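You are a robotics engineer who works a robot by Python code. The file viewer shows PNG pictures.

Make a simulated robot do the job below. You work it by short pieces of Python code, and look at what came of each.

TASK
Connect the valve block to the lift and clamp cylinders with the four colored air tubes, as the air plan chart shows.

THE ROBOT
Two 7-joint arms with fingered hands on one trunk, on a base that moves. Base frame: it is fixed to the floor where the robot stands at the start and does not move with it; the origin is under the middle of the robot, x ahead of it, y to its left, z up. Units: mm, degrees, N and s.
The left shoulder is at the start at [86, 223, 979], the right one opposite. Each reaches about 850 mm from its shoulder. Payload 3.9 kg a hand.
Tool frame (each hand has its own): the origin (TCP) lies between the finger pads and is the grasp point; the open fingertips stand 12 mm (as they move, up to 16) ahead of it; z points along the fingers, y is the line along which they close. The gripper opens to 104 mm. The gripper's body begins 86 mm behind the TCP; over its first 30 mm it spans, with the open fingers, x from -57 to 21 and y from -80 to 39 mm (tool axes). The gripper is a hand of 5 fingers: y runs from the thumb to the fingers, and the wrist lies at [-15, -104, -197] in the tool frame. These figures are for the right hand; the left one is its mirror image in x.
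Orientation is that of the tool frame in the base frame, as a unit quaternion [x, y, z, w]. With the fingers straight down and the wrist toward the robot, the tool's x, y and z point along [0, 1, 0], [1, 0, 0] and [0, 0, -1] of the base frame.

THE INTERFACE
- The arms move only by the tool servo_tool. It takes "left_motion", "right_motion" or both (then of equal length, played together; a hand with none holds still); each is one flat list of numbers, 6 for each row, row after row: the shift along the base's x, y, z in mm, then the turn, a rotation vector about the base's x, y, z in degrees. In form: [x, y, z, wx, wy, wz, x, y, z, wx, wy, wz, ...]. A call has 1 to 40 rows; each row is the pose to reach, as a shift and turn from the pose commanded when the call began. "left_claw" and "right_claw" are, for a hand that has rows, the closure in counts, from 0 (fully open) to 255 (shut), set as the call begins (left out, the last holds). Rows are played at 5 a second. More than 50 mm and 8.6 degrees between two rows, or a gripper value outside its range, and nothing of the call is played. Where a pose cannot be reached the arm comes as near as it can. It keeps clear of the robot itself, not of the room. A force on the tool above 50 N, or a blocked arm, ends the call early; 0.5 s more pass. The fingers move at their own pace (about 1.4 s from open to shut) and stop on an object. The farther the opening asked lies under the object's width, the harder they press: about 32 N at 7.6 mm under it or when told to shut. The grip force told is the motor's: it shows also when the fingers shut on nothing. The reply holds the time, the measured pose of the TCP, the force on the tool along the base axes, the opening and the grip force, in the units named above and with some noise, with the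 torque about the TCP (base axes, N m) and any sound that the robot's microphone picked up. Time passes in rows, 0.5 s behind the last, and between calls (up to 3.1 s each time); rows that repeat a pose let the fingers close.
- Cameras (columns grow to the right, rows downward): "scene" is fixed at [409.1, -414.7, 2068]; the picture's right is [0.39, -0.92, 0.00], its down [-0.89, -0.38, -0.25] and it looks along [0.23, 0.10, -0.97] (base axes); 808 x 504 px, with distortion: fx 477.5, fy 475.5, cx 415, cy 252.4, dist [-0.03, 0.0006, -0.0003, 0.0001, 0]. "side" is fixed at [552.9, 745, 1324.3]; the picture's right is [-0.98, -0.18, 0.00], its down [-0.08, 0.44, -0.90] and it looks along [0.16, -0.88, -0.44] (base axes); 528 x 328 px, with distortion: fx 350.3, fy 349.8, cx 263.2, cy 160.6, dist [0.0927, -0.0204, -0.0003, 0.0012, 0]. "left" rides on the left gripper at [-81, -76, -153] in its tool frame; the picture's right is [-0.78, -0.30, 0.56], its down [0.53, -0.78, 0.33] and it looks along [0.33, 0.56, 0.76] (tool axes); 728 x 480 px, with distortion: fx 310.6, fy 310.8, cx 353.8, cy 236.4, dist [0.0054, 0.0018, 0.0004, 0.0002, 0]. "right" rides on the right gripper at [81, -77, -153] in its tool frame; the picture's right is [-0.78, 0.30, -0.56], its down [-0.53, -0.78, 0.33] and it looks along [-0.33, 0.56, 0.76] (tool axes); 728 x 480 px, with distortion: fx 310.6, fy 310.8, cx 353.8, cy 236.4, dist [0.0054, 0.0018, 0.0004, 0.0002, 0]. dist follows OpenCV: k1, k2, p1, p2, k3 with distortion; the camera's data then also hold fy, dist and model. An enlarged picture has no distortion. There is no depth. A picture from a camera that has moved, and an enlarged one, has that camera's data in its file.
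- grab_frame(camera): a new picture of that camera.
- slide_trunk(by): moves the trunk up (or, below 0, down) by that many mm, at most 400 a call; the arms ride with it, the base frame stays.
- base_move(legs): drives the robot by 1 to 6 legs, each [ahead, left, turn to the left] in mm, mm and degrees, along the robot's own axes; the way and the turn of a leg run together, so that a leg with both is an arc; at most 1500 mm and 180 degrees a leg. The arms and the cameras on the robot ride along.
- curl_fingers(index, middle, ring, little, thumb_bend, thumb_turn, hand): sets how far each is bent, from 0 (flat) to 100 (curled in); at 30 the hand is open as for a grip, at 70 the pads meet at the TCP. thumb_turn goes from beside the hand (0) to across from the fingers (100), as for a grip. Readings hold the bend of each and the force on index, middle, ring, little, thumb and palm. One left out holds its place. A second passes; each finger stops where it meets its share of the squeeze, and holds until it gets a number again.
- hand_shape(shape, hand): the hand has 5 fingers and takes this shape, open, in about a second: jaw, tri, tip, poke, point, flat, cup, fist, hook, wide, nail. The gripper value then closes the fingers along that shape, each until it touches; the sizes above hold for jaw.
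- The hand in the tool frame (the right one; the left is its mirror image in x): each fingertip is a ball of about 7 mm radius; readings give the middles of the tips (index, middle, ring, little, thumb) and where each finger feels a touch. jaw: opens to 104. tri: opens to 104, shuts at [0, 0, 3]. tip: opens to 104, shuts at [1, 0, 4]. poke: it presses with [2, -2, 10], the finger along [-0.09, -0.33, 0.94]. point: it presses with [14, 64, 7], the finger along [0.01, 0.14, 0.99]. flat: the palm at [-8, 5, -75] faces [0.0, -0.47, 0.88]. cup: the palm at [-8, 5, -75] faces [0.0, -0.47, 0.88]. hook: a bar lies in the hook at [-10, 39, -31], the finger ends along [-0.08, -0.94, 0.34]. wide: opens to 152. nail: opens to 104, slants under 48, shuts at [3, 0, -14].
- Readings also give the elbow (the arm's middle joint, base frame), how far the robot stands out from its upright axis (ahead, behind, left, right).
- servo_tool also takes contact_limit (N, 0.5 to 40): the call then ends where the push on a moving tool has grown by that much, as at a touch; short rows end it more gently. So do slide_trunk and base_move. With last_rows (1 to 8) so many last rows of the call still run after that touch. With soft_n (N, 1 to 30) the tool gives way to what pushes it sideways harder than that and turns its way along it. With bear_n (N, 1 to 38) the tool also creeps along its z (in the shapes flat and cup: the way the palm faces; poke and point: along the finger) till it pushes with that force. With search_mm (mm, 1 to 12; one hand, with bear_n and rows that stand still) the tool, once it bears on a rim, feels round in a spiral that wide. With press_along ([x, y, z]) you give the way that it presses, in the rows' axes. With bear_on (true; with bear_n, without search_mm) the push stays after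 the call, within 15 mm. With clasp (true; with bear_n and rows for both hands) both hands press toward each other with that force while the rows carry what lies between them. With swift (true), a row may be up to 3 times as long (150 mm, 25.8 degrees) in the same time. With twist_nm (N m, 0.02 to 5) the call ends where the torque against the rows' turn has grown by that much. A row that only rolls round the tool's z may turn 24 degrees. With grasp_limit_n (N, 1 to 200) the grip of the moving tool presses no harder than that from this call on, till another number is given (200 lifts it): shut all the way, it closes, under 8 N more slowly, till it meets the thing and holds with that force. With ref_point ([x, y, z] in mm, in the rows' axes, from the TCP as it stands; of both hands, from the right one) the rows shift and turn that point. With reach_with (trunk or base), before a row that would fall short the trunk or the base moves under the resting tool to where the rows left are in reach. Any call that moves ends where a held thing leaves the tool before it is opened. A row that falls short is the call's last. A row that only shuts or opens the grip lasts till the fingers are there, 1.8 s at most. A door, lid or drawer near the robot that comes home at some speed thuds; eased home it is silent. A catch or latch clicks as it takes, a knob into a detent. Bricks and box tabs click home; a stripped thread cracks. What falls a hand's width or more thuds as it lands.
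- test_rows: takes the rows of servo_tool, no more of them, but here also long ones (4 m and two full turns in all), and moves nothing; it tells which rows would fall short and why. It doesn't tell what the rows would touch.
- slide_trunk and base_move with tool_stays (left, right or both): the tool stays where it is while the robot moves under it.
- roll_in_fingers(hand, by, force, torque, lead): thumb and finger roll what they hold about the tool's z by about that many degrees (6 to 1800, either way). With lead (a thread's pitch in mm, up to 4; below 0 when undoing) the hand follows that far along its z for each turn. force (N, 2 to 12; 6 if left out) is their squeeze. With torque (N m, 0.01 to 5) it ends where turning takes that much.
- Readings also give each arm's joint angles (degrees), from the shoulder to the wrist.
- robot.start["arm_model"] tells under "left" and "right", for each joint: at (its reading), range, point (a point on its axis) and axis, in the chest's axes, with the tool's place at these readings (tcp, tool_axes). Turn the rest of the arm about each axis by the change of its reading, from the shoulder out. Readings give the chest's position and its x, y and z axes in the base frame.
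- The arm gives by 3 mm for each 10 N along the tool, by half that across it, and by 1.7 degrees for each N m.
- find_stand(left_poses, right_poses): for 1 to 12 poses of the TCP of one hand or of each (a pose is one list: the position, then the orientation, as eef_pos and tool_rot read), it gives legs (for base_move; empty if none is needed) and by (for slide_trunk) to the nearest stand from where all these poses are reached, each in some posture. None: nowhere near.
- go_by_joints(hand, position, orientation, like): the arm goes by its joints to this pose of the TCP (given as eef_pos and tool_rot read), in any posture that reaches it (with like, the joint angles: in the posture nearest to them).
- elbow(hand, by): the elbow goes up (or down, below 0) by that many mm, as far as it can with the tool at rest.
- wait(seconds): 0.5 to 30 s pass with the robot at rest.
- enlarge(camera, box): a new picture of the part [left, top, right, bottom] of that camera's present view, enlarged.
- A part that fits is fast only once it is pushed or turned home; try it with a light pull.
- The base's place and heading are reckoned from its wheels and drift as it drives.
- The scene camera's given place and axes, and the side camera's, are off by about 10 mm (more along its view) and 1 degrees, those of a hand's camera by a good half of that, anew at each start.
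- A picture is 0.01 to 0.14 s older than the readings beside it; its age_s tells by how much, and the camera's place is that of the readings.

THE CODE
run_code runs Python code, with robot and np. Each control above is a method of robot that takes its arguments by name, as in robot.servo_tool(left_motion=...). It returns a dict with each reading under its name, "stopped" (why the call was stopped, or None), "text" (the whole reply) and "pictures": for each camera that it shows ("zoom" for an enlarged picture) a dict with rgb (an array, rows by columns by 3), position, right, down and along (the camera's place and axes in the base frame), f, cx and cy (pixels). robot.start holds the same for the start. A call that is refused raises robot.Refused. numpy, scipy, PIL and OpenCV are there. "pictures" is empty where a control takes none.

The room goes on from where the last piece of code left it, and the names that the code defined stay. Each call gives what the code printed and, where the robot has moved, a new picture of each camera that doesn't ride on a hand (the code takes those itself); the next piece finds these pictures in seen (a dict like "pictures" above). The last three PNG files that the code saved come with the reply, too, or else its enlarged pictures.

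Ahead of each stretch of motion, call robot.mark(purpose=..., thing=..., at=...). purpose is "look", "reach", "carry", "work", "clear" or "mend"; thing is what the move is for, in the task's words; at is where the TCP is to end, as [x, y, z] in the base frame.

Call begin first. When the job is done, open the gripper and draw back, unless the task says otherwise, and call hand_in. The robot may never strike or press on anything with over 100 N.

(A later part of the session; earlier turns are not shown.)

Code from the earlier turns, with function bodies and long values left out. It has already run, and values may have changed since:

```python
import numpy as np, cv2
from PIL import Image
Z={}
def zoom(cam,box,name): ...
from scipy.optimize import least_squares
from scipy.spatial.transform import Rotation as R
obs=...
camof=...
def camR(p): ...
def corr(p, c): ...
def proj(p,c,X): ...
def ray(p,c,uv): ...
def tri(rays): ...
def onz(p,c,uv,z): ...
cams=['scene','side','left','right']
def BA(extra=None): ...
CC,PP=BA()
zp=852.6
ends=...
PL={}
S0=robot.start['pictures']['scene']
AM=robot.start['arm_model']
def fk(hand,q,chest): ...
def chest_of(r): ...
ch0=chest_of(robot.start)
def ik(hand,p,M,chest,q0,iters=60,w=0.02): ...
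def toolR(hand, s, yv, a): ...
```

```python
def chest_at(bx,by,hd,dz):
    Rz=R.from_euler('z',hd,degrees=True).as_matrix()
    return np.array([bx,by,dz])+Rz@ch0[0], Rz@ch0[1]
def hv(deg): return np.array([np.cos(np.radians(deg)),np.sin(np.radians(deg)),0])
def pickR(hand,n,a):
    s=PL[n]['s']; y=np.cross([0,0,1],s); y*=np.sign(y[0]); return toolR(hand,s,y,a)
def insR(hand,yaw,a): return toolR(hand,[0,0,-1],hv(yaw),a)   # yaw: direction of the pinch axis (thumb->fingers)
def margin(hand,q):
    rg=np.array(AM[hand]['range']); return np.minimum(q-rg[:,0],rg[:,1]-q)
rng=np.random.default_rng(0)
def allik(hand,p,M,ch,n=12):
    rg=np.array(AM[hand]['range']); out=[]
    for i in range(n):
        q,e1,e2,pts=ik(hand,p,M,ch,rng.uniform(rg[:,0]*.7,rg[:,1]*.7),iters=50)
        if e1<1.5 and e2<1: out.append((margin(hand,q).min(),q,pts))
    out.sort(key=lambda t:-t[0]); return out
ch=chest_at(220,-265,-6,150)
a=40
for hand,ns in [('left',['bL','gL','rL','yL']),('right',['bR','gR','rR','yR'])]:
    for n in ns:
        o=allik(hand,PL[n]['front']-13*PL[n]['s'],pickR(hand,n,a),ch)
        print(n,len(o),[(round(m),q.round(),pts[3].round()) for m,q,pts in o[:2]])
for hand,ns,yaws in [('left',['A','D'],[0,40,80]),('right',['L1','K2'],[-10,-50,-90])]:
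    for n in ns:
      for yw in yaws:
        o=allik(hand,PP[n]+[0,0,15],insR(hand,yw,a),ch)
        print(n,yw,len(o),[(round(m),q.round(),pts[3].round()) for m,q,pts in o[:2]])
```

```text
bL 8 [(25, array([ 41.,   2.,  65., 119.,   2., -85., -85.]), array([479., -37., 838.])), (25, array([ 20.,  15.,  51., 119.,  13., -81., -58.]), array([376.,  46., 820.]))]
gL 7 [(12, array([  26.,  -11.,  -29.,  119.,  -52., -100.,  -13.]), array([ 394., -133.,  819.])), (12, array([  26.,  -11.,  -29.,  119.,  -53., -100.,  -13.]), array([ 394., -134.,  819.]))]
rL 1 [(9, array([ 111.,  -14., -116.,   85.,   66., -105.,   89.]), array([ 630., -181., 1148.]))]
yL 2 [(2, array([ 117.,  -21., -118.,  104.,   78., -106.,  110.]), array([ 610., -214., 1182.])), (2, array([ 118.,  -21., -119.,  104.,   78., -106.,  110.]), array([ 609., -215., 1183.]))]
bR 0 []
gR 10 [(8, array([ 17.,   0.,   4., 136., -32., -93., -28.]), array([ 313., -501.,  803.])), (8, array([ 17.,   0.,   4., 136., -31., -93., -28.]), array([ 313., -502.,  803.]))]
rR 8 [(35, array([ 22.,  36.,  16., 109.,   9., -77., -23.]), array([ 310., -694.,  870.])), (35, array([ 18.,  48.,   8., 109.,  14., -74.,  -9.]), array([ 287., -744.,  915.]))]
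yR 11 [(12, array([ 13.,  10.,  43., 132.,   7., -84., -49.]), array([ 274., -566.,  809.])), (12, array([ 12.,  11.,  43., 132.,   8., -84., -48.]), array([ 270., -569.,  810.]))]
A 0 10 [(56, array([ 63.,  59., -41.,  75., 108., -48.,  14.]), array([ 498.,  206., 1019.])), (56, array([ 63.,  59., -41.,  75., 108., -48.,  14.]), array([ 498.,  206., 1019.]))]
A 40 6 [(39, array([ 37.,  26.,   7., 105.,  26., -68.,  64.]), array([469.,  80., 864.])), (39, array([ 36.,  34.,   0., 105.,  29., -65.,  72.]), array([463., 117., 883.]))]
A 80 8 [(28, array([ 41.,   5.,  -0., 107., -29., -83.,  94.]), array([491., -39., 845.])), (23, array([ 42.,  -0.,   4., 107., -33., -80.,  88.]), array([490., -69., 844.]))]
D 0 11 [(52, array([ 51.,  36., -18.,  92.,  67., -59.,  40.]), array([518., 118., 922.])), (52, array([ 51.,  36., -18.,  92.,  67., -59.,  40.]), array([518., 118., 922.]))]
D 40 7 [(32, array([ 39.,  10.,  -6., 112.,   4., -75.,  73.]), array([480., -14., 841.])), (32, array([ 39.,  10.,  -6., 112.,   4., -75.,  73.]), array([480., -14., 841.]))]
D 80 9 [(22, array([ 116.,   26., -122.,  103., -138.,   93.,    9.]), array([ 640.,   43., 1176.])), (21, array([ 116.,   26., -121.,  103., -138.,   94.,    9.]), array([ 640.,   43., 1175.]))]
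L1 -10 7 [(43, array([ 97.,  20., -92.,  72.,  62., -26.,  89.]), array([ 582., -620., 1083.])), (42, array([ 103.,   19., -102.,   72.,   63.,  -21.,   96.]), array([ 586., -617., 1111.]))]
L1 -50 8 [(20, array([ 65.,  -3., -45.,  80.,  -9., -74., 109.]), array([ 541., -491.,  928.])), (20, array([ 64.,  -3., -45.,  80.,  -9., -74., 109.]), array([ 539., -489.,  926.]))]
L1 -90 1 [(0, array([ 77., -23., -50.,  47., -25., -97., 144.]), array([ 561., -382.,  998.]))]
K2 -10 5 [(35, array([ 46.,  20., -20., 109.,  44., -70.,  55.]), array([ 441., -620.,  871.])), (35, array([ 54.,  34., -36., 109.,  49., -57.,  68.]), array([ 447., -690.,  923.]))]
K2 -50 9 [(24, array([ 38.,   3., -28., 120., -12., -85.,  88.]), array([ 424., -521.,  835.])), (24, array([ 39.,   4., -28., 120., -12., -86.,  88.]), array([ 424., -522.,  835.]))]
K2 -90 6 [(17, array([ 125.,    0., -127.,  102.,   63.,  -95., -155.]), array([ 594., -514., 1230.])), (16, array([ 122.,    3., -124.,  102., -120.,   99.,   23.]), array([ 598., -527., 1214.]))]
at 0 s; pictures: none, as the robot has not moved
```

```python
robot.mark(purpose='reach',thing='air tube ends',at=[371,-433,1122])
r=robot.hand_shape(shape='tip',hand='right')
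r=robot.hand_shape(shape='tip',hand='left')
print(r['text'])
zoom('side',[350,0,470,80],'d_hand')
for c in ['left','right']:
    Z['h2'+c]=robot.grab_frame(camera=c)['pictures'][c]
Image.fromarray(np.vstack([Z['h2left']['rgb'],Z['h2right']['rgb']])).save('hands.png')
```

```text
time_s: 1.8
left_eef_pos: [366.9, -41.3, 1190.3]
left_tool_rot: [0.707, 0.708, 0.0, -0.002]
left_ft_force: [0.9, 0.4, 0.3]
left_ft_torque: [-0.01, 0.0, 0.0]
left_gripper_width: 102.9
left_gripper_force: 0.2
left_shape: tip
left_bend: [31.0, 90.0, 92.0, 92.0, 30.0, 97.0]
left_finger forces: [0.0, 0.0, 0.0, 0.0, 0.0, 0.0]
left_fingertips: [[-0.5, 58.1, 2.8], [9.1, -4.4, -42.3], [24.8, -7.9, -50.2], [36.1, -8.3, -55.6], [0.0, -58.9, 1.2]]
left_joint angles: [156.9, 6.2, -67.9, 80.1, -78.8, 115.3, -100.8]
left_elbow: [285.5, 239.0, 1240.1]
right_eef_pos: [371.2, -433.4, 1122.2]
right_tool_rot: [0.707, 0.707, -0.001, -0.002]
right_ft_force: [0.3, 1.0, 0.2]
right_ft_torque: [-0.02, 0.0, -0.02]
right_gripper_width: 104.0
right_gripper_force: 0.1
right_shape: tip
right_bend: [30.0, 93.0, 95.0, 96.0, 30.0, 97.0]
right_finger forces: [0.0, 0.0, 0.1, 0.0, 0.1, 0.0]
right_fingertips: [[0.3, 58.7, 1.7], [-9.3, -4.6, -47.2], [-25.0, -7.3, -54.5], [-35.4, -8.6, -61.8], [0.0, -59.8, 1.3]]
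right_joint angles: [161.4, 76.1, -82.2, 97.5, 98.5, -115.2, 23.6]
right_elbow: [140.3, -537.0, 1063.2]
trunk travel left (down, up): [-114.0, 277.0]
robot x, y, heading: [0.2, 1.8, 0.0]
stands out: [439.0, 443.0, 309.0, 602.0]
chest position: [48.7, -2.1, 989.9]
chest axes: [[0.963, 0.0006, -0.2693], [0.0, 1.0, 0.0022], [0.2693, -0.0021, 0.963]]
d_hand {'position': array([ 552.9,  745. , 1324.3]), 'right': array([-0.98, -0.18,  0.  ]), 'down': array([-0.08,  0.44, -0.9 ]), 'along': array([ 0.16, -0.88, -0.44]), 'f': 1456.5, 'cx': -327.8, 'cy': 653.0, 'age_s': 0.03, 'rgb': (328, 528, 3)}
at 2 s; pictures: scene, side, d_hand.png, hands.png
```

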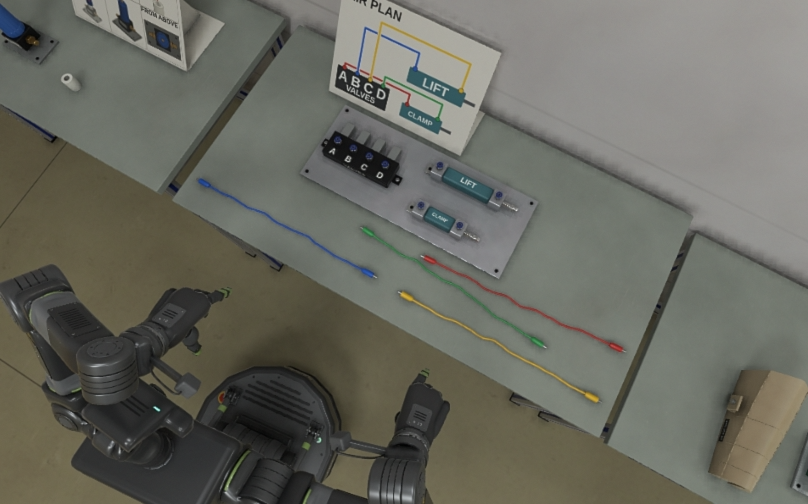

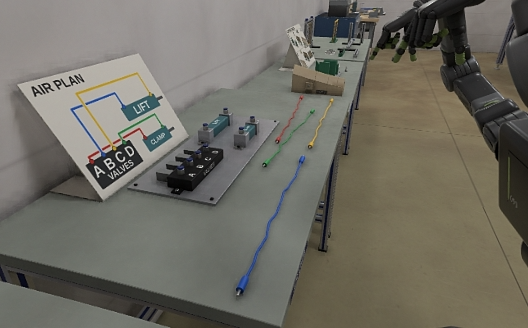

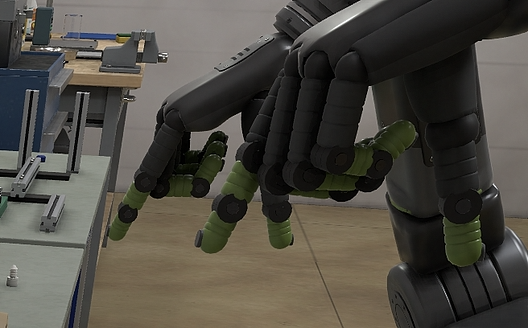

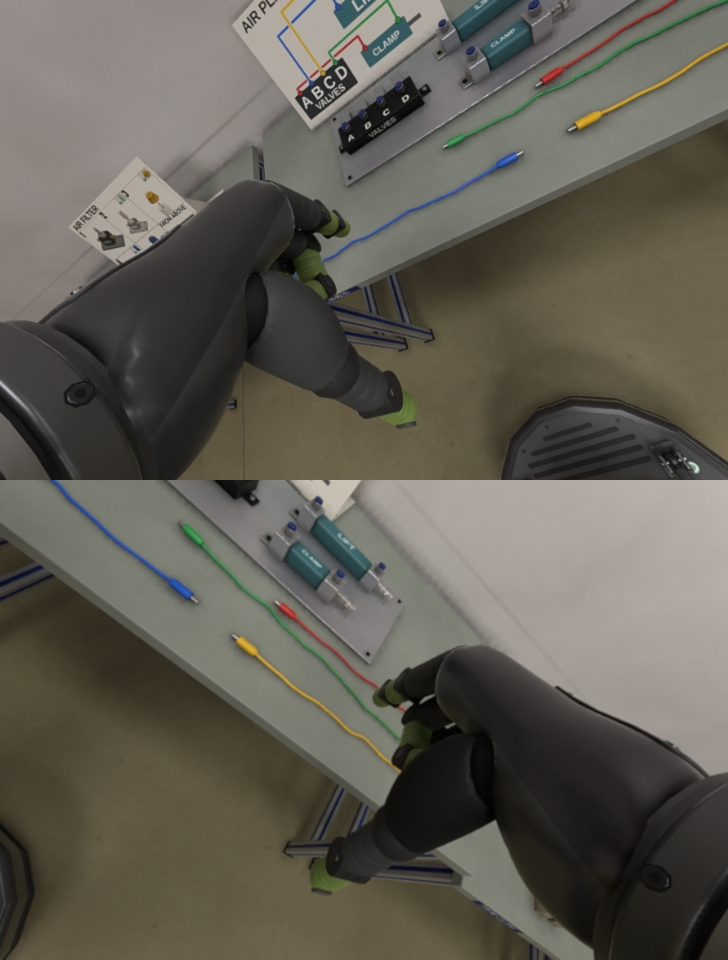

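```python
import time
def fkv(hand,Q,chest):
    # vectorised fk; Q (n,7)
    m=AM[hand]; cp,cR=chest; n=len(Q)
    Rm=np.tile(np.eye(3),(n,1,1)); t=np.zeros((n,3)); pts=[];axs=[]
    for i in range(7):
        ax=np.array(m['axis'][i]); ax=ax/np.linalg.norm(ax); p=np.array(m['point'][i])
        pts.append(Rm@p+t); axs.append(Rm@ax)
        K=np.array([[0,-ax[2],ax[1]],[ax[2],0,-ax[0]],[-ax[1],ax[0],0]]); th=np.radians(Q[:,i]-m['at'][i])[:,None,None]
        Ri=np.eye(3)+np.sin(th)*K+(1-np.cos(th))*K@K
        t=np.einsum('nij,nj->ni',Rm,p-Ri@p)+t; Rm=Rm@Ri
    T=np.array(m['tool_axes']).T; u,s,vt=np.linalg.svd(T); T=u@vt
    u,s,vt=np.linalg.svd(cR); cR=u@vt
    return cp+(Rm@np.array(m['tcp'])+t)@cR.T, cR@Rm@T, cp+np.stack(pts,1)@cR.T, np.stack(axs,1)@cR.T
def ikv(hand,p,M,chest,n=60,iters=45,Q=None):
    rg=np.array(AM[hand]['range']); mid=rg.mean(1); half=(rg[:,1]-rg[:,0])/2
    if Q is None: Q=np.random.default_rng(1).uniform(mid-.8*half,mid+.8*half,(n,7))
    for it in range(iters):
        pp,MM,pts,axs=fkv(hand,Q,chest)
        e=np.c_[(p-pp)/200,R.from_matrix(M@MM.transpose(0,2,1)).as_rotvec()]
        J=np.concatenate([np.cross(axs,pp[:,None]-pts)/200,axs],2).transpose(0,2,1)
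        Jp=J.transpose(0,2,1)@np.linalg.inv(J@J.transpose(0,2,1)+2e-3*np.eye(6))
        g=-((Q-mid)/half)**9*0.3
        g+=np.cross(axs,pts[:,3:4]-pts)[:,:,2]/200*np.array([1,1,1,0,0,0,0])*np.clip((990-pts[:,3,2])/200,0,1)[:,None]
        dq=np.einsum('nij,nj->ni',Jp,e)+np.einsum('nij,nj->ni',np.eye(7)-Jp@J,g)*(it<iters-5)
        nn=np.abs(dq).max(1,keepdims=True); dq*=np.minimum(1,0.4/(nn+1e-9))
        Q=np.clip(Q+np.degrees(dq),rg[:,0],rg[:,1])
    ok=(np.linalg.norm(e[:,:3],axis=1)*200<2)&(np.degrees(np.linalg.norm(e[:,3:],axis=1))<1)
    mg=np.minimum(Q-rg[:,0],rg[:,1]-Q).min(1)
    sc=np.where(ok,np.minimum(mg,(pts[:,3,2]-900)/3),-99)
    i=np.argsort(-sc); return sc[i],Q[i],pts[i]
t0=time.time()
a=35
jobs={'blue':('bL','bR','B','L1'),'yellow':('yL','yR','C','L2'),'green':('gL','gR','D','K2'),'red':('rL','rR','A','K1')}
def gp(n): return PL[n]['front']-13*PL[n]['s']
for dz in [100,180,260]:
  for bx in [50,130,210]:
    out=[]
    for by in [50,-50,-150]:
        ch=chest_at(bx,by,-6,dz)
        out.append([int(ikv(h,p,M,ch,n=30)[0][0]) for h,p,M in [('left',gp('bL'),pickR('left','bL',a)),('right',gp('bR'),pickR('right','bR',a)),('left',PP['B']+[0,0,15],insR('left',60,a)),('right',PP['L1']+[0,0,15],insR('right',-15,a))]])
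    print(dz,bx,out)
print(time.time()-t0)
```

```text
100 50 [[26, 24, 9, -99], [35, 23, 31, -99], [41, 18, 34, -99]]
100 130 [[18, 19, 22, -99], [18, 20, 27, 32], [24, 17, 27, 40]]
100 210 [[2, 5, 24, 37], [2, 14, 21, 51], [10, 13, 25, 51]]
180 50 [[30, 26, -99, -99], [40, 24, 28, -99], [45, 18, 33, -99]]
180 130 [[21, 20, 20, -99], [23, 19, 30, 21], [29, 16, 32, 33]]
180 210 [[8, 11, 25, 50], [8, 17, 26, 58], [15, 11, 27, 54]]
260 50 [[36, 27, -99, -99], [47, 24, 20, -99], [54, 18, 33, -99]]
260 130 [[27, 18, 16, -99], [31, 20, 26, -99], [37, 15, 32, 5]]
260 210 [[18, 14, 18, 38], [18, 14, 27, 54], [24, 11, 27, 50]]
14.140064477920532
at 2 s; pictures: none, as the robot has not moved
```

```python
def keyposes(job,a,yl=60,yr=-15):
    l,r_,pl,pr=jobs[job]
    return [('left',gp(l),pickR('left',l,a)),('right',gp(r_),pickR('right',r_,a)),('left',PP[pl]+[0,0,15],insR('left',yl,a)),('right',PP[pr]+[0,0,15],insR('right',yr,a))]
for job in ['yellow','green','red']:
  for dz in [200]:
    for bx in [60,130,200]:
        out=[]
        for by in [-250,-350,-450,-550]:
            ch=chest_at(bx,by,-6,dz)
            out.append([int(ikv(h,p,M,ch,n=30)[0][0]) for h,p,M in keyposes(job,35)])
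        print(job,dz,bx,out)
ch=chest_at(150,-100,-6,200)
for h,p,M in keyposes('blue',35):
    sc,Q,pts=ikv(h,p,M,ch,n=60)
    seenq=[]
    for s_,q,pt in zip(sc,Q,pts):
        if s_>0 and all(np.abs(q-x).max()>40 for x in seenq): seenq.append(q); print(h,int(s_),q.round(),pt[3].round(),pt[5].round())
    print()
```

```text
yellow 200 60 [[15, 43, 34, -99], [21, 31, 41, -99], [21, 25, 50, -99], [20, 19, 43, -99]]
yellow 200 130 [[11, 31, 31, 38], [18, 19, 36, 39], [16, 12, 43, 27], [12, 13, 54, 7]]
yellow 200 200 [[5, 22, 29, 60], [15, 9, 33, 52], [10, 1, 42, 40], [1, 2, 43, 25]]
green 200 60 [[30, 33, 32, 52], [34, 24, 36, 41], [41, 24, 45, 27], [50, 21, 53, 9]]
green 200 130 [[26, 28, 31, 57], [25, 19, 30, 50], [31, 18, 40, 36], [34, 18, 48, 20]]
green 200 200 [[20, 16, 28, 40], [17, 14, 28, 41], [18, 14, 37, 42], [20, 16, 43, 25]]
red 200 60 [[7, 64, 42, 37], [25, 54, 51, 23], [28, 43, 38, 1], [30, 34, -99, -99]]
red 200 130 [[12, 59, 36, 48], [23, 46, 43, 33], [24, 37, 53, 17], [22, 26, 44, -99]]
red 200 200 [[11, 45, 33, 44], [19, 32, 42, 39], [18, 25, 47, 23], [17, 19, 66, 4]]
left 23 [-42. 121.  12. 120.  20. -62.  84.] [ 444.  372. 1258.] [ 553.  214. 1023.]
left 23 [ 14.  56. -10. 120.   9. -79.  20.] [301. 380. 993.] [ 553.  214. 1023.]
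left 23 [ 44.  76. -53. 120.  16. -74.  45.] [ 346.  420. 1104.] [ 553.  214. 1023.]
left 23 [  86.   79. -101.  120.   18.  -71.   55.] [ 369.  420. 1148.] [ 553.  214. 1023.]
left 3 [ -42.  121.   12.  120. -160.   62.  -96.] [ 444.  373. 1257.] [ 553.  214. 1023.]
left 1 [  92.   78. -107.  120. -162.   70. -123.] [ 373.  420. 1154.] [ 553.  214. 1023.]
left 0 [  54.   78.  -65.  120. -164.   73. -132.] [ 352.  421. 1117.] [ 553.  214. 1023.]

right 18 [ 111.   -1. -126.  106. -121.   96.  -78.] [ 539. -344. 1201.] [ 515. -100. 1023.]
right 16 [ 109.    0. -124.  106.   57.  -98.  100.] [ 540. -351. 1191.] [ 515. -100. 1023.]

left 31 [ 67.  22. -61.  84.  -6. -75. 141.] [518. 193. 994.] [ 697.  -50. 1020.]
left 10 [ 109.   19. -127.   84. -153.   67.    6.] [ 581.  173. 1189.] [ 698.  -50. 1020.]
left 5 [ 115.   14. -138.   84.   32.  -63. -166.] [ 583.  146. 1221.] [ 697.  -50. 1020.]
left 4 [ 45. -15.  -3.  84. -38. -56.  93.] [420.   8. 913.] [ 697.  -50. 1020.]
left 3 [ 45. -19.   2.  84. 140.  54. -91.] [414. -11. 919.] [ 698.  -50. 1020.]

right 40 [ 87.  22. -77.  43. 115. -25.  20.] [ 495. -466. 1083.] [ 789. -413. 1030.]
right 35 [ 73.  13. -29.  43.  71. -42.  21.] [ 486. -421. 1023.] [ 789. -413. 1030.]
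right 20 [ 71.  -3.  13.  43.  37. -56.   9.] [ 493. -349. 1012.] [ 789. -413. 1030.]
right 16 [ 104.   18. -130.   43.   27.   19.  152.] [ 517. -450. 1159.] [ 789. -413. 1030.]
right 15 [  79.   19.  -53.   43.  -89.   33. -156.] [ 489. -450. 1050.] [ 789. -413. 1030.]
right 10 [ 106.   17. -136.   43. -143.  -20.  -33.] [ 520. -444. 1166.] [ 789. -413. 1030.]
right 8 [103. -14. 127.  43. 136.  54. 143.] [ 538. -299. 1156.] [ 789. -413. 1030.]
right 6 [100. -16. 117.  43. -36. -56. -33.] [ 535. -289. 1141.] [ 789. -413. 1030.]
at 2 s; pictures: none, as the robot has not moved
```

```python
def show(r,hands=('left','right')):
    print('t',r['time_s'],'stopped',r['stopped'])
    for h in hands:
        print(h,'pos',r[h+'_eef_pos'],'F',r[h+'_ft_force'],'T',r[h+'_ft_torque'],'w',r[h+'_gripper_width'],'g',r[h+'_gripper_force'],'q',np.round(r[h+'_joint angles']),'elb',np.round(r[h+'_elbow']))
    print('base',r['robot x, y, heading'],'chest',r['chest position'],r['chest axes'][0])
    keys=[k for k in r if k not in robot.start]
    extra=[l for l in r['text'].split('\n') if l.split(':')[0] not in robot.start]
    if extra: print('EXTRA',extra)
robot.mark(purpose='reach',thing='blue tube',at=[500,-180,1150])
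r=robot.slide_trunk(by=200,tool_stays='both'); show(r)
r=robot.base_move(legs=[[145,-92,-6]]); show(r)
last=r
print(r['trunk travel left (down, up)'],r['stands out'])
```

```text
t 5.3 stopped None
left pos [367.0, -40.5, 1189.7] F [-0.6, -0.7, 0.4] T [-0.01, 0.0, 0.03] w 103.9 g 0.1 q [125.  13. -86. 110. -92.  94. -84.] elb [ 288.  277. 1377.]
right pos [370.1, -433.8, 1121.9] F [-0.3, 0.0, -0.8] T [0.04, 0.0, 0.01] w 104.0 g 0.0 q [ 136.   95. -107.  119.   85.  -82.   24.] elb [  15. -552. 1188.]
base [0.2, 1.8, 0.0] chest [-22.5, -2.5, 1197.1] [0.9997, 0.0001, -0.0243]
t 7.4 stopped None
left pos [499.0, -174.9, 1189.4] F [-1.0, -0.3, 0.8] T [0.01, -0.01, 0.0] w 103.9 g 0.0 q [125.  13. -86. 110. -92.  95. -84.] elb [ 449.  153. 1376.]
right pos [463.1, -565.2, 1122.0] F [0.0, 0.2, 0.7] T [-0.01, 0.03, -0.03] w 104.0 g 0.1 q [ 136.   95. -107.  119.   85.  -82.   24.] elb [ 101. -649. 1185.]
base [139.9, -96.2, -5.7] chest [114.8, -97.6, 1197.5] [0.9947, -0.0997, -0.0245]
[-312.0, 79.0] [438.0, 360.0, 332.0, 618.0]
at 7 s; pictures: scene, side
```

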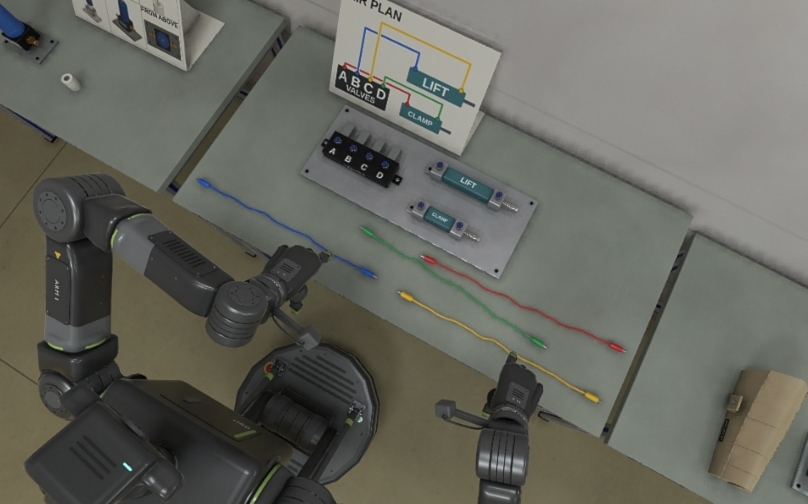

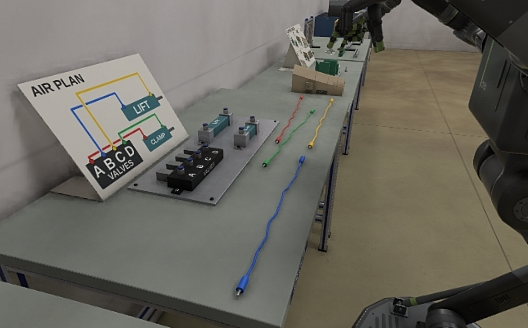

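```python
from scipy import ndimage as ndi
PORTS=['A','B','C','D','K1','K2','L1','L2']
def zoom_at(cam,raw,c,X,scale=6):
    H,W=raw['rgb'].shape[:2]; u,v=proj(raw,c,X); w,h=W/scale,H/scale
    if not(3<u<W-3 and 3<v<H-3): return None
    l=float(np.clip(u-w/2,0,W-w)); t=float(np.clip(v-h/2,0,H-h))
    return robot.enlarge(camera=cam,box=[int(l),int(t),int(l+w),int(t+h)])['pictures']['zoom']
def bluemask(rgb):
    f=cv2.GaussianBlur(rgb.astype(np.float32),(0,0),0.7)
    return (f[...,2]-np.maximum(f[...,0],f[...,1]))/(f[...,2]+12)
def find_port(p,c,X,tol=14):
    uv=proj(p,c,X); o,M=corr(p,c); mmpx=((X-o)@M)[2]/p['f']
    b=bluemask(p['rgb']); m=b>0.27
    holes=ndi.binary_fill_holes(m)&~m
    lab,n=ndi.label(holes); best=None
    d=(X-o)/np.linalg.norm(X-o); area=np.pi*3.7**2*abs(d[2])/mmpx**2
    for i in range(1,n+1):
        ys,xs=np.nonzero(lab==i)
        if not(0.45*area<len(xs)<2.0*area): continue
        cc=np.array([xs.mean(),ys.mean()]); dd=np.linalg.norm(cc-uv)*mmpx
        if dd<tol and (best is None or dd<best[0]): best=(dd,cc)
    return None if best is None else best[1]
OBS=[]  # (pic(no rgb), cam, stand, name, uv, sigma)
def strip(p): return {k:v for k,v in p.items() if k!='rgb'}
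for k,v in obs.items():
    for n,uv in v.items():
        u=np.array(uv,float); sg=1.2
        if n in PORTS:
            f=find_port(Z[k],CC[camof[k]],PP[n],tol=4)
            if f is not None: print(k,n,f-u,end='; '); u=f; sg=0.5
        OBS.append((strip(Z[k]),camof[k],0,n,u,sg))
for c in ['left','right']:
    Z['h3'+c]=robot.grab_frame(camera=c)['pictures'][c]
Image.fromarray(np.vstack([Z['h3left']['rgb'],Z['h3right']['rgb']])).save('hands.png')
ch=chest_of(last)
for h,p,M in keyposes('blue',35):
    sc,Q,pts=ikv(h,p,M,ch,n=60)
    seenq=[]
    for s_,q,pt in zip(sc,Q,pts):
        if s_>0 and all(np.abs(q-x).max()>40 for x in seenq): seenq.append(q); print(h,int(s_),q.round(),pt[3].round(),pt[5].round())
    print()
```

```text
s_valve A [-0.26  0.52]; s_valve B [-0.33  0.36]; s_valve C [-0.5  -0.31]; s_valve D [-0.08  0.05]; s_cyl L1 [0.09 0.07]; s_cyl L2 [ 0.25 -0.38]; s_cyl K1 [0.42 0.19]; s_cyl K2 [-0.21  0.04]; s_ends K2 [-0.12  0.54]; l_valve A [-1. -1.]; l_valve B [-2.89 -0.94]; l_valve C [-2.27 -1.07]; l_valve D [-2.5 -1. ]; l_cyl K1 [-0.68 -0.47]; l_cyl K2 [-0.94 -0.52]; l_cyl D [-2.08 -0.46]; r_cyl K1 [ 0.5 -1. ]; r_cyl K2 [-0.14 -0.86]; left 41 [ 30.  59. -42. 103.  14. -73.  29.] [ 303.  385. 1046.] [ 553.  214. 1023.]
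left 41 [  74.   66. -101.  103.   22.  -66.   52.] [ 348.  398. 1149.] [ 553.  214. 1023.]
left 7 [  84.   65. -113.  103. -156.   64. -123.] [ 358.  394. 1169.] [ 553.  214. 1023.]
left 1 [ -65.  137.   15.  103. -152.   50.  -91.] [ 427.  317. 1279.] [ 553.  214. 1023.]
left 1 [-65. 137.  15. 103.  28. -50.  89.] [ 427.  317. 1279.] [ 553.  214. 1023.]
left 0 [ 38. -23.  54. 103. -27. -59. -71.] [358.  -8. 957.] [ 553.  214. 1023.]

right 23 [  91.    2. -122.   89. -129.   91.  -94.] [ 457. -351. 1182.] [ 515. -100. 1023.]
right 19 [  86.    5. -116.   89.   45.  -96.   82.] [ 454. -365. 1157.] [ 515. -100. 1023.]
right 9 [  34.   -2.  -50.   89.  -27. -106.   26.] [ 321. -313.  929.] [ 515. -100. 1023.]
right 8 [  35.   -1.  -51.   89.  155.  106. -153.] [ 326. -319.  933.] [ 515. -100. 1023.]

left 30 [ 55.   7. -46.  55. -14. -57. 132.] [ 448.  122. 1013.] [ 697.  -50. 1020.]
left 15 [  88.   10. -125.   55. -148.   51.   -4.] [ 503.  129. 1167.] [ 698.  -50. 1020.]
left 10 [ 46. -12.  -3.  55. 139.  46. -74.] [407.  30. 983.] [ 698.  -50. 1020.]
at 7 s; pictures: hands.png
```

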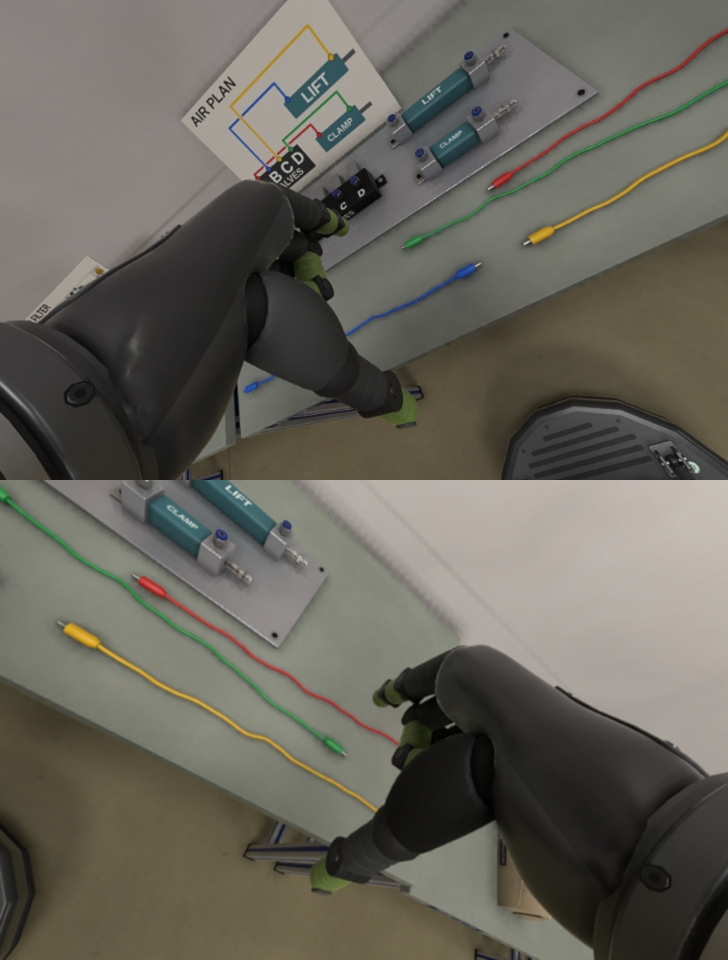

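```python
SCREWS=['fl','fr','nl','nr']
def find_screw(p,c,X,tol=12):
    uv=proj(p,c,X); o,M=corr(p,c); mmpx=((X-o)@M)[2]/p['f']
    g=cv2.GaussianBlur(p['rgb'].astype(np.float32).mean(2),(0,0),0.8)
    bg=cv2.medianBlur(g.astype(np.uint8),int(30/mmpx)//2*2+1 if 30/mmpx<250 else 251).astype(np.float32)
    lab,n=ndi.label(ndi.binary_fill_holes(g<0.6*bg)); best=None
    d=(X-o)/np.linalg.norm(X-o); area=(np.pi*4.7**2*abs(d[2])+9.4*2.5*np.sqrt(1-d[2]**2))/mmpx**2
    for i in range(1,n+1):
        ys,xs=np.nonzero(lab==i)
        if not(0.6*area<len(xs)<1.5*area): continue
        cc=np.array([xs.mean(),ys.mean()]); dd=np.linalg.norm(cc-uv)*mmpx
        if dd<tol and (best is None or dd<best[0]): best=(dd,cc)
    return None if best is None else best[1]
ST={0:np.zeros(3)}; STinfo={0:(np.zeros(2),None)}
def o2w(X,st,S=None):   # odometry frame -> world
    d=(S or ST)[st]; c=np.r_[STinfo[st][0],0]; Rz=R.from_euler('z',d[2],degrees=True).as_matrix()
    return (X-c)@Rz.T+c+[d[0],d[1],0]
def w2o(X,st,S=None):
    d=(S or ST)[st]; c=np.r_[STinfo[st][0],0]; Rz=R.from_euler('z',d[2],degrees=True).as_matrix()
    return (X-c-[d[0],d[1],0])@Rz+c
def Rw2o(st): return R.from_euler('z',-ST[st][2],degrees=True).as_matrix()
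def newstand(r,prev):
    k=max(ST)+1; c=np.array(r['robot x, y, heading'][:2])
    w=o2w(np.r_[c,0],prev); STinfo[k]=(c,prev); ST[k]=np.array([w[0]-c[0],w[1]-c[1],ST[prev][2]]); return k
stand=newstand(last,0)
VO=[]  # dict(p,cam,st,view,name,uv,sg)
for p,cam,st,n,u,sg in OBS: VO.append(dict(p=p,cam=cam,st=st,view=cam+'0',name=n,uv=u,sg=sg))
nview=[0]
def W2C(X,cam,st): return w2o(X,st) if cam in('left','right') else X
def survey(cam,names,tol=12,save=None):
    raw=robot.grab_frame(camera=cam)['pictures'][cam]; nview[0]+=1; got=[];tiles=[]
    view=cam+(str(nview[0]) if cam in('left','right') else '0')
    for n in names:
        X=W2C(PP[n],cam,stand)
        o,M=corr(raw,CC[cam])
        if ((X-o)@M)[2]<50: continue
        p=zoom_at(cam,raw,CC[cam],X,scale=5)
        if p is None: continue
        f=(find_port if n in PORTS else find_screw)(p,CC[cam],X,tol)
        if f is None: continue
        pr=proj(p,CC[cam],X); mmpx=((X-o)@M)[2]/p['f']
        VO.append(dict(p=strip(p),cam=cam,st=stand,view=view,name=n,uv=f,sg=max(0.6,(0.12 if n in PORTS else 0.3)/mmpx)))
        got.append((n,np.round((f-pr)*mmpx,1).tolist()))
    print(cam,view,got); return raw
SIG={'scene':[7,7,12,.7,.7,.7],'side':[7,7,12,.7,.7,.7],'left':[3.5,3.5,6,.4,.4,.4],'right':[3.5,3.5,6,.4,.4,.4]}
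VV={}; EXTRA=[]
def BA2(verbose=True):
    global CC,PP,ST,VV
    from scipy.sparse import lil_matrix
    names=sorted({o['name'] for o in VO}); views=sorted({o['view'] for o in VO if o['cam'] in('left','right')}); sts=[s for s in ST if s>0]
    def un(x):
        i=0;C={};P={};V={};S={0:np.zeros(3)}
        for c in cams: C[c]=x[i:i+6];i+=6
        for n in names: P[n]=x[i:i+3];i+=3
        for v in views: V[v]=x[i:i+6];i+=6
        for s in sts: S[s]=x[i:i+3];i+=3
        return C,P,V,S
    x0=np.concatenate([CC[c] for c in cams]+[PP[n] for n in names]+[VV.get(v,np.zeros(6)) for v in views]+[ST[s] for s in sts])
    groups={}
    for o in VO: groups.setdefault((o['view'],o['cam'],o['st']),[]).append(o)
    G=[]
    for (v,cam,st),l in groups.items():
        p=l[0]['p']
        xy=np.array([[(o['uv'][0]-o['p']['cx'])/o['p']['f'],(o['uv'][1]-o['p']['cy'])/o['p']['f']] for o in l]); sg=np.array([o['sg']/o['p']['f'] for o in l])
        G.append((v,cam,st,p['position'],camR(p),[o['name'] for o in l],xy,sg))
    def res(x):
        C,P,V,S=un(x); r=[]
        for v,cam,st,pos,M,ns,xy,sg in G:
            X=np.array([P[n] for n in ns]); c=C[cam]
            if v in V: X=w2o(X,st,S); c=c+V[v]
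            Y=(X-pos-M@c[:3])@(M@cv2.Rodrigues(np.radians(c[3:]))[0])
            r.append(((Y[:,:2]/Y[:,2:]-xy)/sg[:,None]).ravel())
        for c in cams: r.append(C[c]/SIG[c])
        for v in views: r.append(V[v]/[.6,.6,.6,.12,.12,.12])
        for s in sts:
            c,prev=STinfo[s]; w=o2w(np.r_[c,0],prev,S)
            r.append((S[s]-[w[0]-c[0],w[1]-c[1],S[prev][2]])/[5,5,.5])
        r.append([(P[a][2]-P[b][2])/0.15 for a,b in [('A','B'),('B','C'),('C','D'),('nl','nr'),('nl','fl'),('nl','fr'),('L1','L2'),('K1','K2'),('gL','bR'),('gL','rL'),('gL','yL'),('gL','bL')]])
        r.append((P['A']+P['C']-2*P['B'])[:2]/.05); r.append((P['D']+P['B']-2*P['C'])[:2]/.05)
        for f in EXTRA: r.append(np.atleast_1d(f(C,P,V,S)))
        return np.concatenate(r)
    s=least_squares(res,x0,loss='soft_l1',x_scale='jac',max_nfev=40)
    C,P,V,S=un(s.x); CC=C; PP.update(P); VV=V; ST=S
    print('rms %.2f max %.1f'%(np.sqrt(np.mean(s.fun**2)),np.abs(s.fun).max()))
    if verbose:
        for c in CC: print(c,CC[c])
        print(ST); print({n:PP[n].round(1).tolist() for n in PORTS+['bL','bR']})
    return s
survey('left',PORTS+SCREWS); survey('right',PORTS+SCREWS); survey('scene',PORTS+SCREWS); survey('side',PORTS+SCREWS)
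t0=time.time(); s=BA2(); print(time.time()-t0)
```

```text
left left1 [('C', [-2.5, 4.4]), ('D', [-2.5, 4.4]), ('K1', [-1.5, 4.0]), ('K2', [-1.6, 4.0]), ('L1', [-1.9, 3.8]), ('L2', [-2.1, 3.4]), ('fr', [-2.3, 4.4]), ('nr', [-2.3, 4.2])]
right right2 [('K2', [-7.5, -1.7]), ('L2', [-6.0, -2.1]), ('fr', [-5.8, -0.6]), ('nr', [-6.7, -0.1])]
scene scene0 [('A', [-0.1, 0.2]), ('B', [-0.2, -0.1]), ('C', [-0.2, -0.2]), ('D', [-0.4, -0.2]), ('K1', [0.1, 0.1]), ('K2', [-0.2, 0.1]), ('L1', [0.2, 0.1]), ('L2', [0.1, -0.1]), ('fl', [0.4, -0.1]), ('fr', [-0.2, -0.1]), ('nl', [0.0, 0.1]), ('nr', [-0.2, -0.6])]
side side0 [('A', [0.1, -1.1]), ('B', [-0.1, -1.1]), ('C', [-0.3, -1.2]), ('fl', [-0.8, 0.7]), ('nl', [-0.5, 1.0]), ('nr', [-0.5, -0.1])]
rms 0.43 max 2.2
scene [-0.05 -3.22 14.55 -0.24  0.54  0.45]
side [ 1.05 -0.66  1.17 -0.3  -0.17 -1.1 ]
left [-2.88 -2.08  0.89  0.3  -0.46 -0.18]
right [-0.76  5.29 -1.02  0.07 -0.21  0.18]
{0: array([0., 0., 0.]), 1: array([ 3.37, -3.67, -0.02])}
{'A': [901.6, 2.5, 904.7], 'B': [896.2, -45.5, 904.7], 'C': [890.8, -93.6, 904.7], 'D': [885.4, -141.6, 904.7], 'K1': [811.7, -273.3, 914.9], 'K2': [799.4, -383.5, 914.9], 'L1': [933.3, -276.8, 914.6], 'L2': [914.3, -447.1, 914.6], 'bL': [668.8, 327.2, 852.3], 'bR': [605.1, -237.2, 852.2]}
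2.141235113143921
at 7 s; pictures: 073_zoom.png, 074_zoom.png, 075_zoom.png
```

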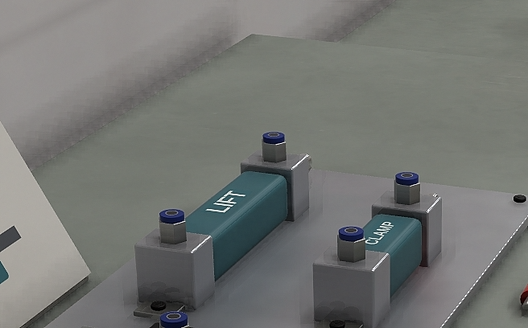

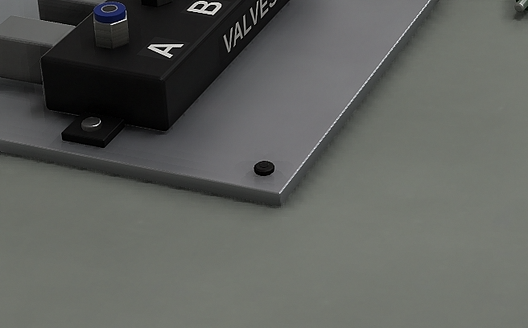

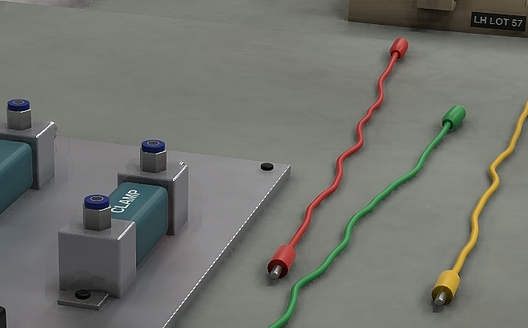

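```python
from scipy.spatial.transform import Slerp
def remeasure():
    zp=PP['bR'][2]
    for n,(k,a_,b,c) in ends.items():
        t,f,r=[onz(Z[k],CC['scene'],u,zp) for u in (a_,b,c)]
        s=(t-r)/np.linalg.norm(t-r); mid=(t+r)/2
        PL[n]=dict(tip=mid+22.25*s,front=mid+10.75*s,rear=mid-22.25*s,s=s)
remeasure()
def pose(r,h): return np.array(r[h+'_eef_pos']),R.from_quat(r[h+'_tool_rot']).as_matrix()
CMD={h:pose(last,h) for h in ['left','right']}
def rows_of(h,poses):
    p0,M0=CMD[h]; out=[]
    for p,M in poses: out+=list(p-p0)+list(np.degrees(R.from_matrix(M@M0.T).as_rotvec()))
    return [float(round(x,3)) for x in out]
def W(p,M): return w2o(np.array(p,float),stand),Rw2o(stand)@M
a=35; UP=np.array([0,0,1.])
def graspW(h,n,dz=0,a=35):
    M=pickR(h,n,a); return W(gp(n)-M@np.array([0,0,3.5])+dz*UP,M)
for h,n,port,yw in [('left','bL','B',60),('right','bR','L1',-15)]:
    ps=[graspW(h,n,70),graspW(h,n,0),graspW(h,n,120),W(PP[port]+[-80,0,90],insR(h,yw,a)),W(PP[port]+[-80,0,15],insR(h,yw,a))]
    r=robot.test_rows(**{h+'_motion':rows_of(h,ps)}); print(h,r['text'])
ch=chest_of(last)
q0=np.array(last['left_joint angles'])
q1=ikv('left',*graspW('left','bL',70),ch,Q=np.array([[65.,62,-85,103,20,-68,48]]))[1][0]; print(q1)
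Q=q0+np.linspace(0,1,11)[:,None]*(q1-q0)
pp,MM,pts,_=fkv('left',Q,ch)
for p,M,pt in zip(pp,MM,pts): print(p.round(),(p+M@[-81,-76,-153]).round(),pt[3].round(),pt[5].round())
```

```text
left every row is in reach
left fingertips at the last pose, as now bent (base frame): [[843.0, 9.0, 921.0], [773.0, -22.0, 941.0], [758.0, -17.0, 933.0], [746.0, -13.0, 928.0], [784.0, -93.0, 920.0]]
right right hand would fall short: row 4, 5 (row 4: the arm would meet the other arm; short by 231.0 mm and 82.0 degrees; another posture of the arm reaches the last pose; with reach_with the robot looks for a place from which the rows are in reach)
right fingertips at the last pose, as now bent (base frame): [[906.0, -285.0, 931.0], [835.0, -313.0, 951.0], [828.0, -328.0, 942.0], [823.0, -339.0, 937.0], [792.0, -255.0, 930.0]]
[ 69.21  70.28 -82.2  109.29  28.5  -73.97  39.9 ]
[ 498. -172. 1190.] [ 414. -245. 1343.] [ 449.  151. 1377.] [ 395. -147. 1388.]
[ 465. -209. 1173.] [ 456. -225. 1361.] [ 462.  182. 1346.] [ 435. -119. 1376.]
[ 448. -240. 1194.] [ 513. -189. 1364.] [ 469.  212. 1315.] [ 472.  -88. 1357.]
[ 466. -255. 1239.] [ 574. -139. 1342.] [ 469.  242. 1283.] [ 504.  -55. 1332.]
[ 524. -242. 1282.] [ 622.  -81. 1293.] [ 463.  271. 1253.] [ 531.  -20. 1302.]
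[ 612. -197. 1297.] [ 645.  -24. 1228.] [ 451.  299. 1224.] [ 552.   17. 1268.]
[ 702. -118. 1271.] [ 642.   24. 1161.] [ 434.  326. 1200.] [ 566.   55. 1233.]
[ 767.  -15. 1202.] [ 623.   60. 1105.] [ 411.  350. 1179.] [ 572.   94. 1196.]
[ 786.  100. 1106.] [ 602.   90. 1064.] [ 385.  373. 1164.] [ 571.  134. 1160.]
[ 749.  211. 1006.] [ 585.  120. 1033.] [ 357.  393. 1154.] [ 564.  174. 1126.]
[663. 304. 925.] [ 573.  158. 1004.] [ 326.  411. 1151.] [ 550.  213. 1095.]
at 7 s; pictures: scene, side
```

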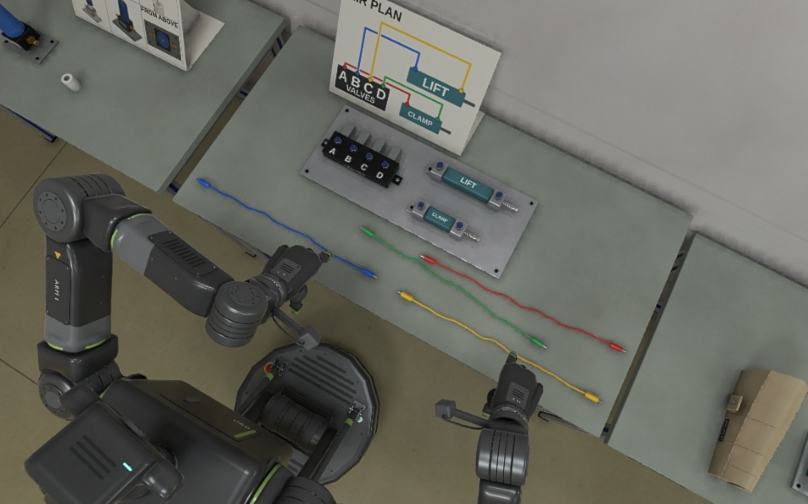

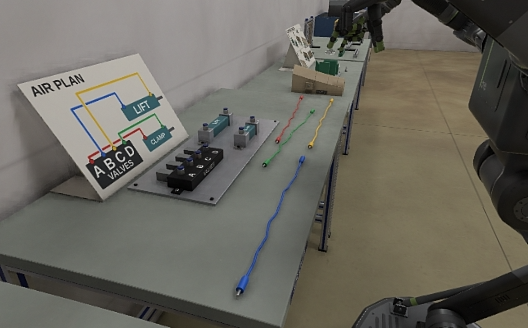

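```python
def test(L=None,Rr=None):
    kw={}
    if L: kw['left_motion']=rows_of('left',L)
    if Rr: kw['right_motion']=rows_of('right',Rr)
    r=robot.test_rows(**kw); print('  '+' | '.join(l for l in r['text'].split('\n') if 'fingertips' not in l))
def sh(pm,d): return pm[0]-np.array(d),pm[1]
for job,d1,d2 in [('blue',[0,0,0],[90,-10,0]),('yellow',[30,-250,0],[70,-220,0]),('green',[30,-220,0],[30,-220,0]),('red',[50,-270,0],[50,-220,0])]:
    l,r_,pl,pr=jobs[job]; P={}
    for h,n,port,yw in [('left',l,pl,60),('right',r_,pr,-15)]:
        P[h]=[sh(graspW(h,n,70),d1),sh(graspW(h,n,0),d1),sh(graspW(h,n,120),d1),sh(W(PP[port]+[0,0,90],insR(h,yw,a)),d2),sh(W(PP[port]+[0,0,15],insR(h,yw,a)),d2)]
    print(job); test(P['left'],P['right'])
```

```text
blue
  every row is in reach
yellow
  every row is in reach
green
  every row is in reach
red
  left hand would fall short: row 5 (row 5: joint 5 at its end (1 is at the shoulder); short by 25.0 mm and 0.0 degrees; another posture of the arm reaches the last pose; with reach_with the robot looks for a place from which the rows are in reach)
at 7 s; pictures: scene, side
```

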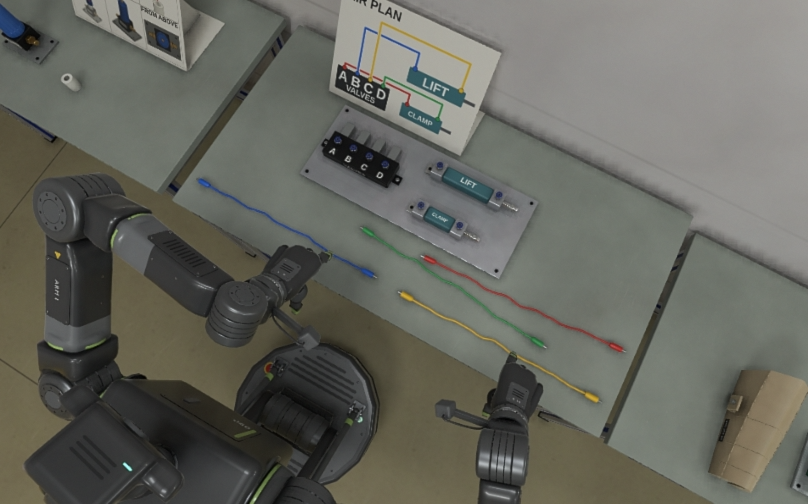

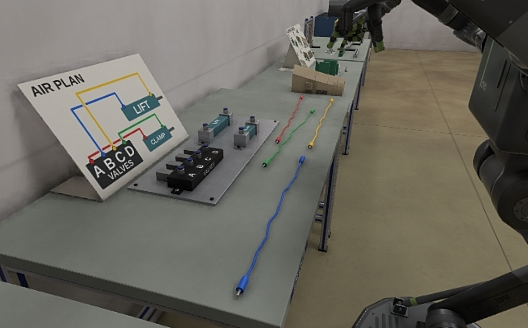

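```python
from scipy.interpolate import PchipInterpolator
def sync(r):
    global last
    last=r
    for h in ['left','right']: CMD[h]=pose(r,h)
def curve(h,wps,us=None):
    ps=[CMD[h]]+list(wps); M0=ps[0][1]
    P=np.array([p for p,_ in ps]); Rv=np.array([R.from_matrix(M@M0.T).as_rotvec() for _,M in ps])
    if us is None:
        seg=np.maximum(np.linalg.norm(np.diff(P,axis=0),axis=1)/42,np.degrees(np.linalg.norm(np.diff(Rv,axis=0),axis=1))/7.5)+1e-6
        us=np.r_[0,np.cumsum(seg)]/seg.sum()
    f=PchipInterpolator(us,np.c_[P,Rv])
    return lambda u:[(x[:3],R.from_rotvec(x[3:]).as_matrix()@M0) for x in f(u)]
def ease(n,k=0.2):
    t=np.linspace(0,1,401); v=np.minimum(1,np.minimum(t/k+.15,(1-t)/k+.15)); s=np.r_[0,np.cumsum((v[1:]+v[:-1])/2)]; s/=s[-1]
    return np.interp(np.arange(1,n+1)/n,t,s)
def plan(L=None,Rr=None,step=42,turn=7.5,us=None,nmin=1):
    cs={h:curve(h,w,us) for h,w in [('left',L),('right',Rr)] if w}
    for n in range(nmin,41):
        ok=True; out={}
        for h,c in cs.items():
            ps=c(ease(n)); al=[CMD[h]]+ps
            for (p0,M0),(p1,M1) in zip(al,al[1:]):
                if np.linalg.norm(p1-p0)>step or np.degrees(R.from_matrix(M1@M0.T).magnitude())>turn: ok=False
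            out[h]=ps
        if ok: return out
    raise Exception('too long')
def go(L=None,Rr=None,step=42,turn=7.5,us=None,nmin=1,hold=0,quiet=False,check=True,**kw):
    P=plan(L,Rr,step,turn,us,nmin)
    mo={h+'_motion':rows_of(h,ps+[ps[-1]]*hold) for h,ps in P.items()}
    if check:
        t=robot.test_rows(**mo)['text']
        if 'every row is in reach' not in t: print(t); raise Exception('not in reach')
    r=robot.servo_tool(**mo,**kw); sync(r)
    if not quiet: show(r,list(P))
    return r
def claw(w): return int(round(255*(1-w/104)))
def handpics(name='hands'):
    out={}
    for c in ['left','right']: out[c]=robot.grab_frame(camera=c)['pictures'][c]
    Image.fromarray(np.vstack([out['left']['rgb'],out['right']['rgb']])).save(name+'.png'); return out
robot.mark(purpose='reach',thing='blue tube, both ends',at=graspW('left','bL',0)[0].round().tolist())
r=go([graspW('left','bL',45)],[graspW('right','bR',45)],left_claw=claw(36),right_claw=claw(36))
print(r['left_fingertips'],r['right_fingertips'])
hp=handpics()
```

```text
t 12.2 stopped None
left pos [662.1, 304.1, 903.1] F [0.2, -0.1, -0.9] T [0.0, 0.01, -0.03] w 34.6 g 0.1 q [ 101.   66. -126.  109. -150.   66. -124.] elb [ 353.  398. 1211.]
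right pos [604.8, -206.0, 901.2] F [0.1, 0.0, 0.1] T [0.02, -0.03, 0.0] w 34.5 g 0.1 q [  97.    4. -119.   95.   56.  -94.   86.] elb [ 456. -358. 1218.]
base [139.8, -96.1, -5.7] chest [116.4, -93.3, 1197.9] [0.9947, -0.0999, -0.0258]
EXTRA ["left joints allow a turn about the tool's z of: [30.0, -320.0]", "right joints allow a turn about the tool's z of: [70.0, -160.0]"]
[[0.1, 25.3, 3.9], [8.7, -3.6, -46.7], [25.4, -6.5, -54.6], [35.7, -7.9, -61.9], [0.3, -26.3, 3.2]] [[-0.4, 25.3, 4.6], [-8.7, -2.9, -47.3], [-25.0, -7.3, -54.5], [-36.1, -7.8, -60.7], [-0.4, -26.3, 2.8]]
at 12 s; pictures: scene, side, hands.png
```

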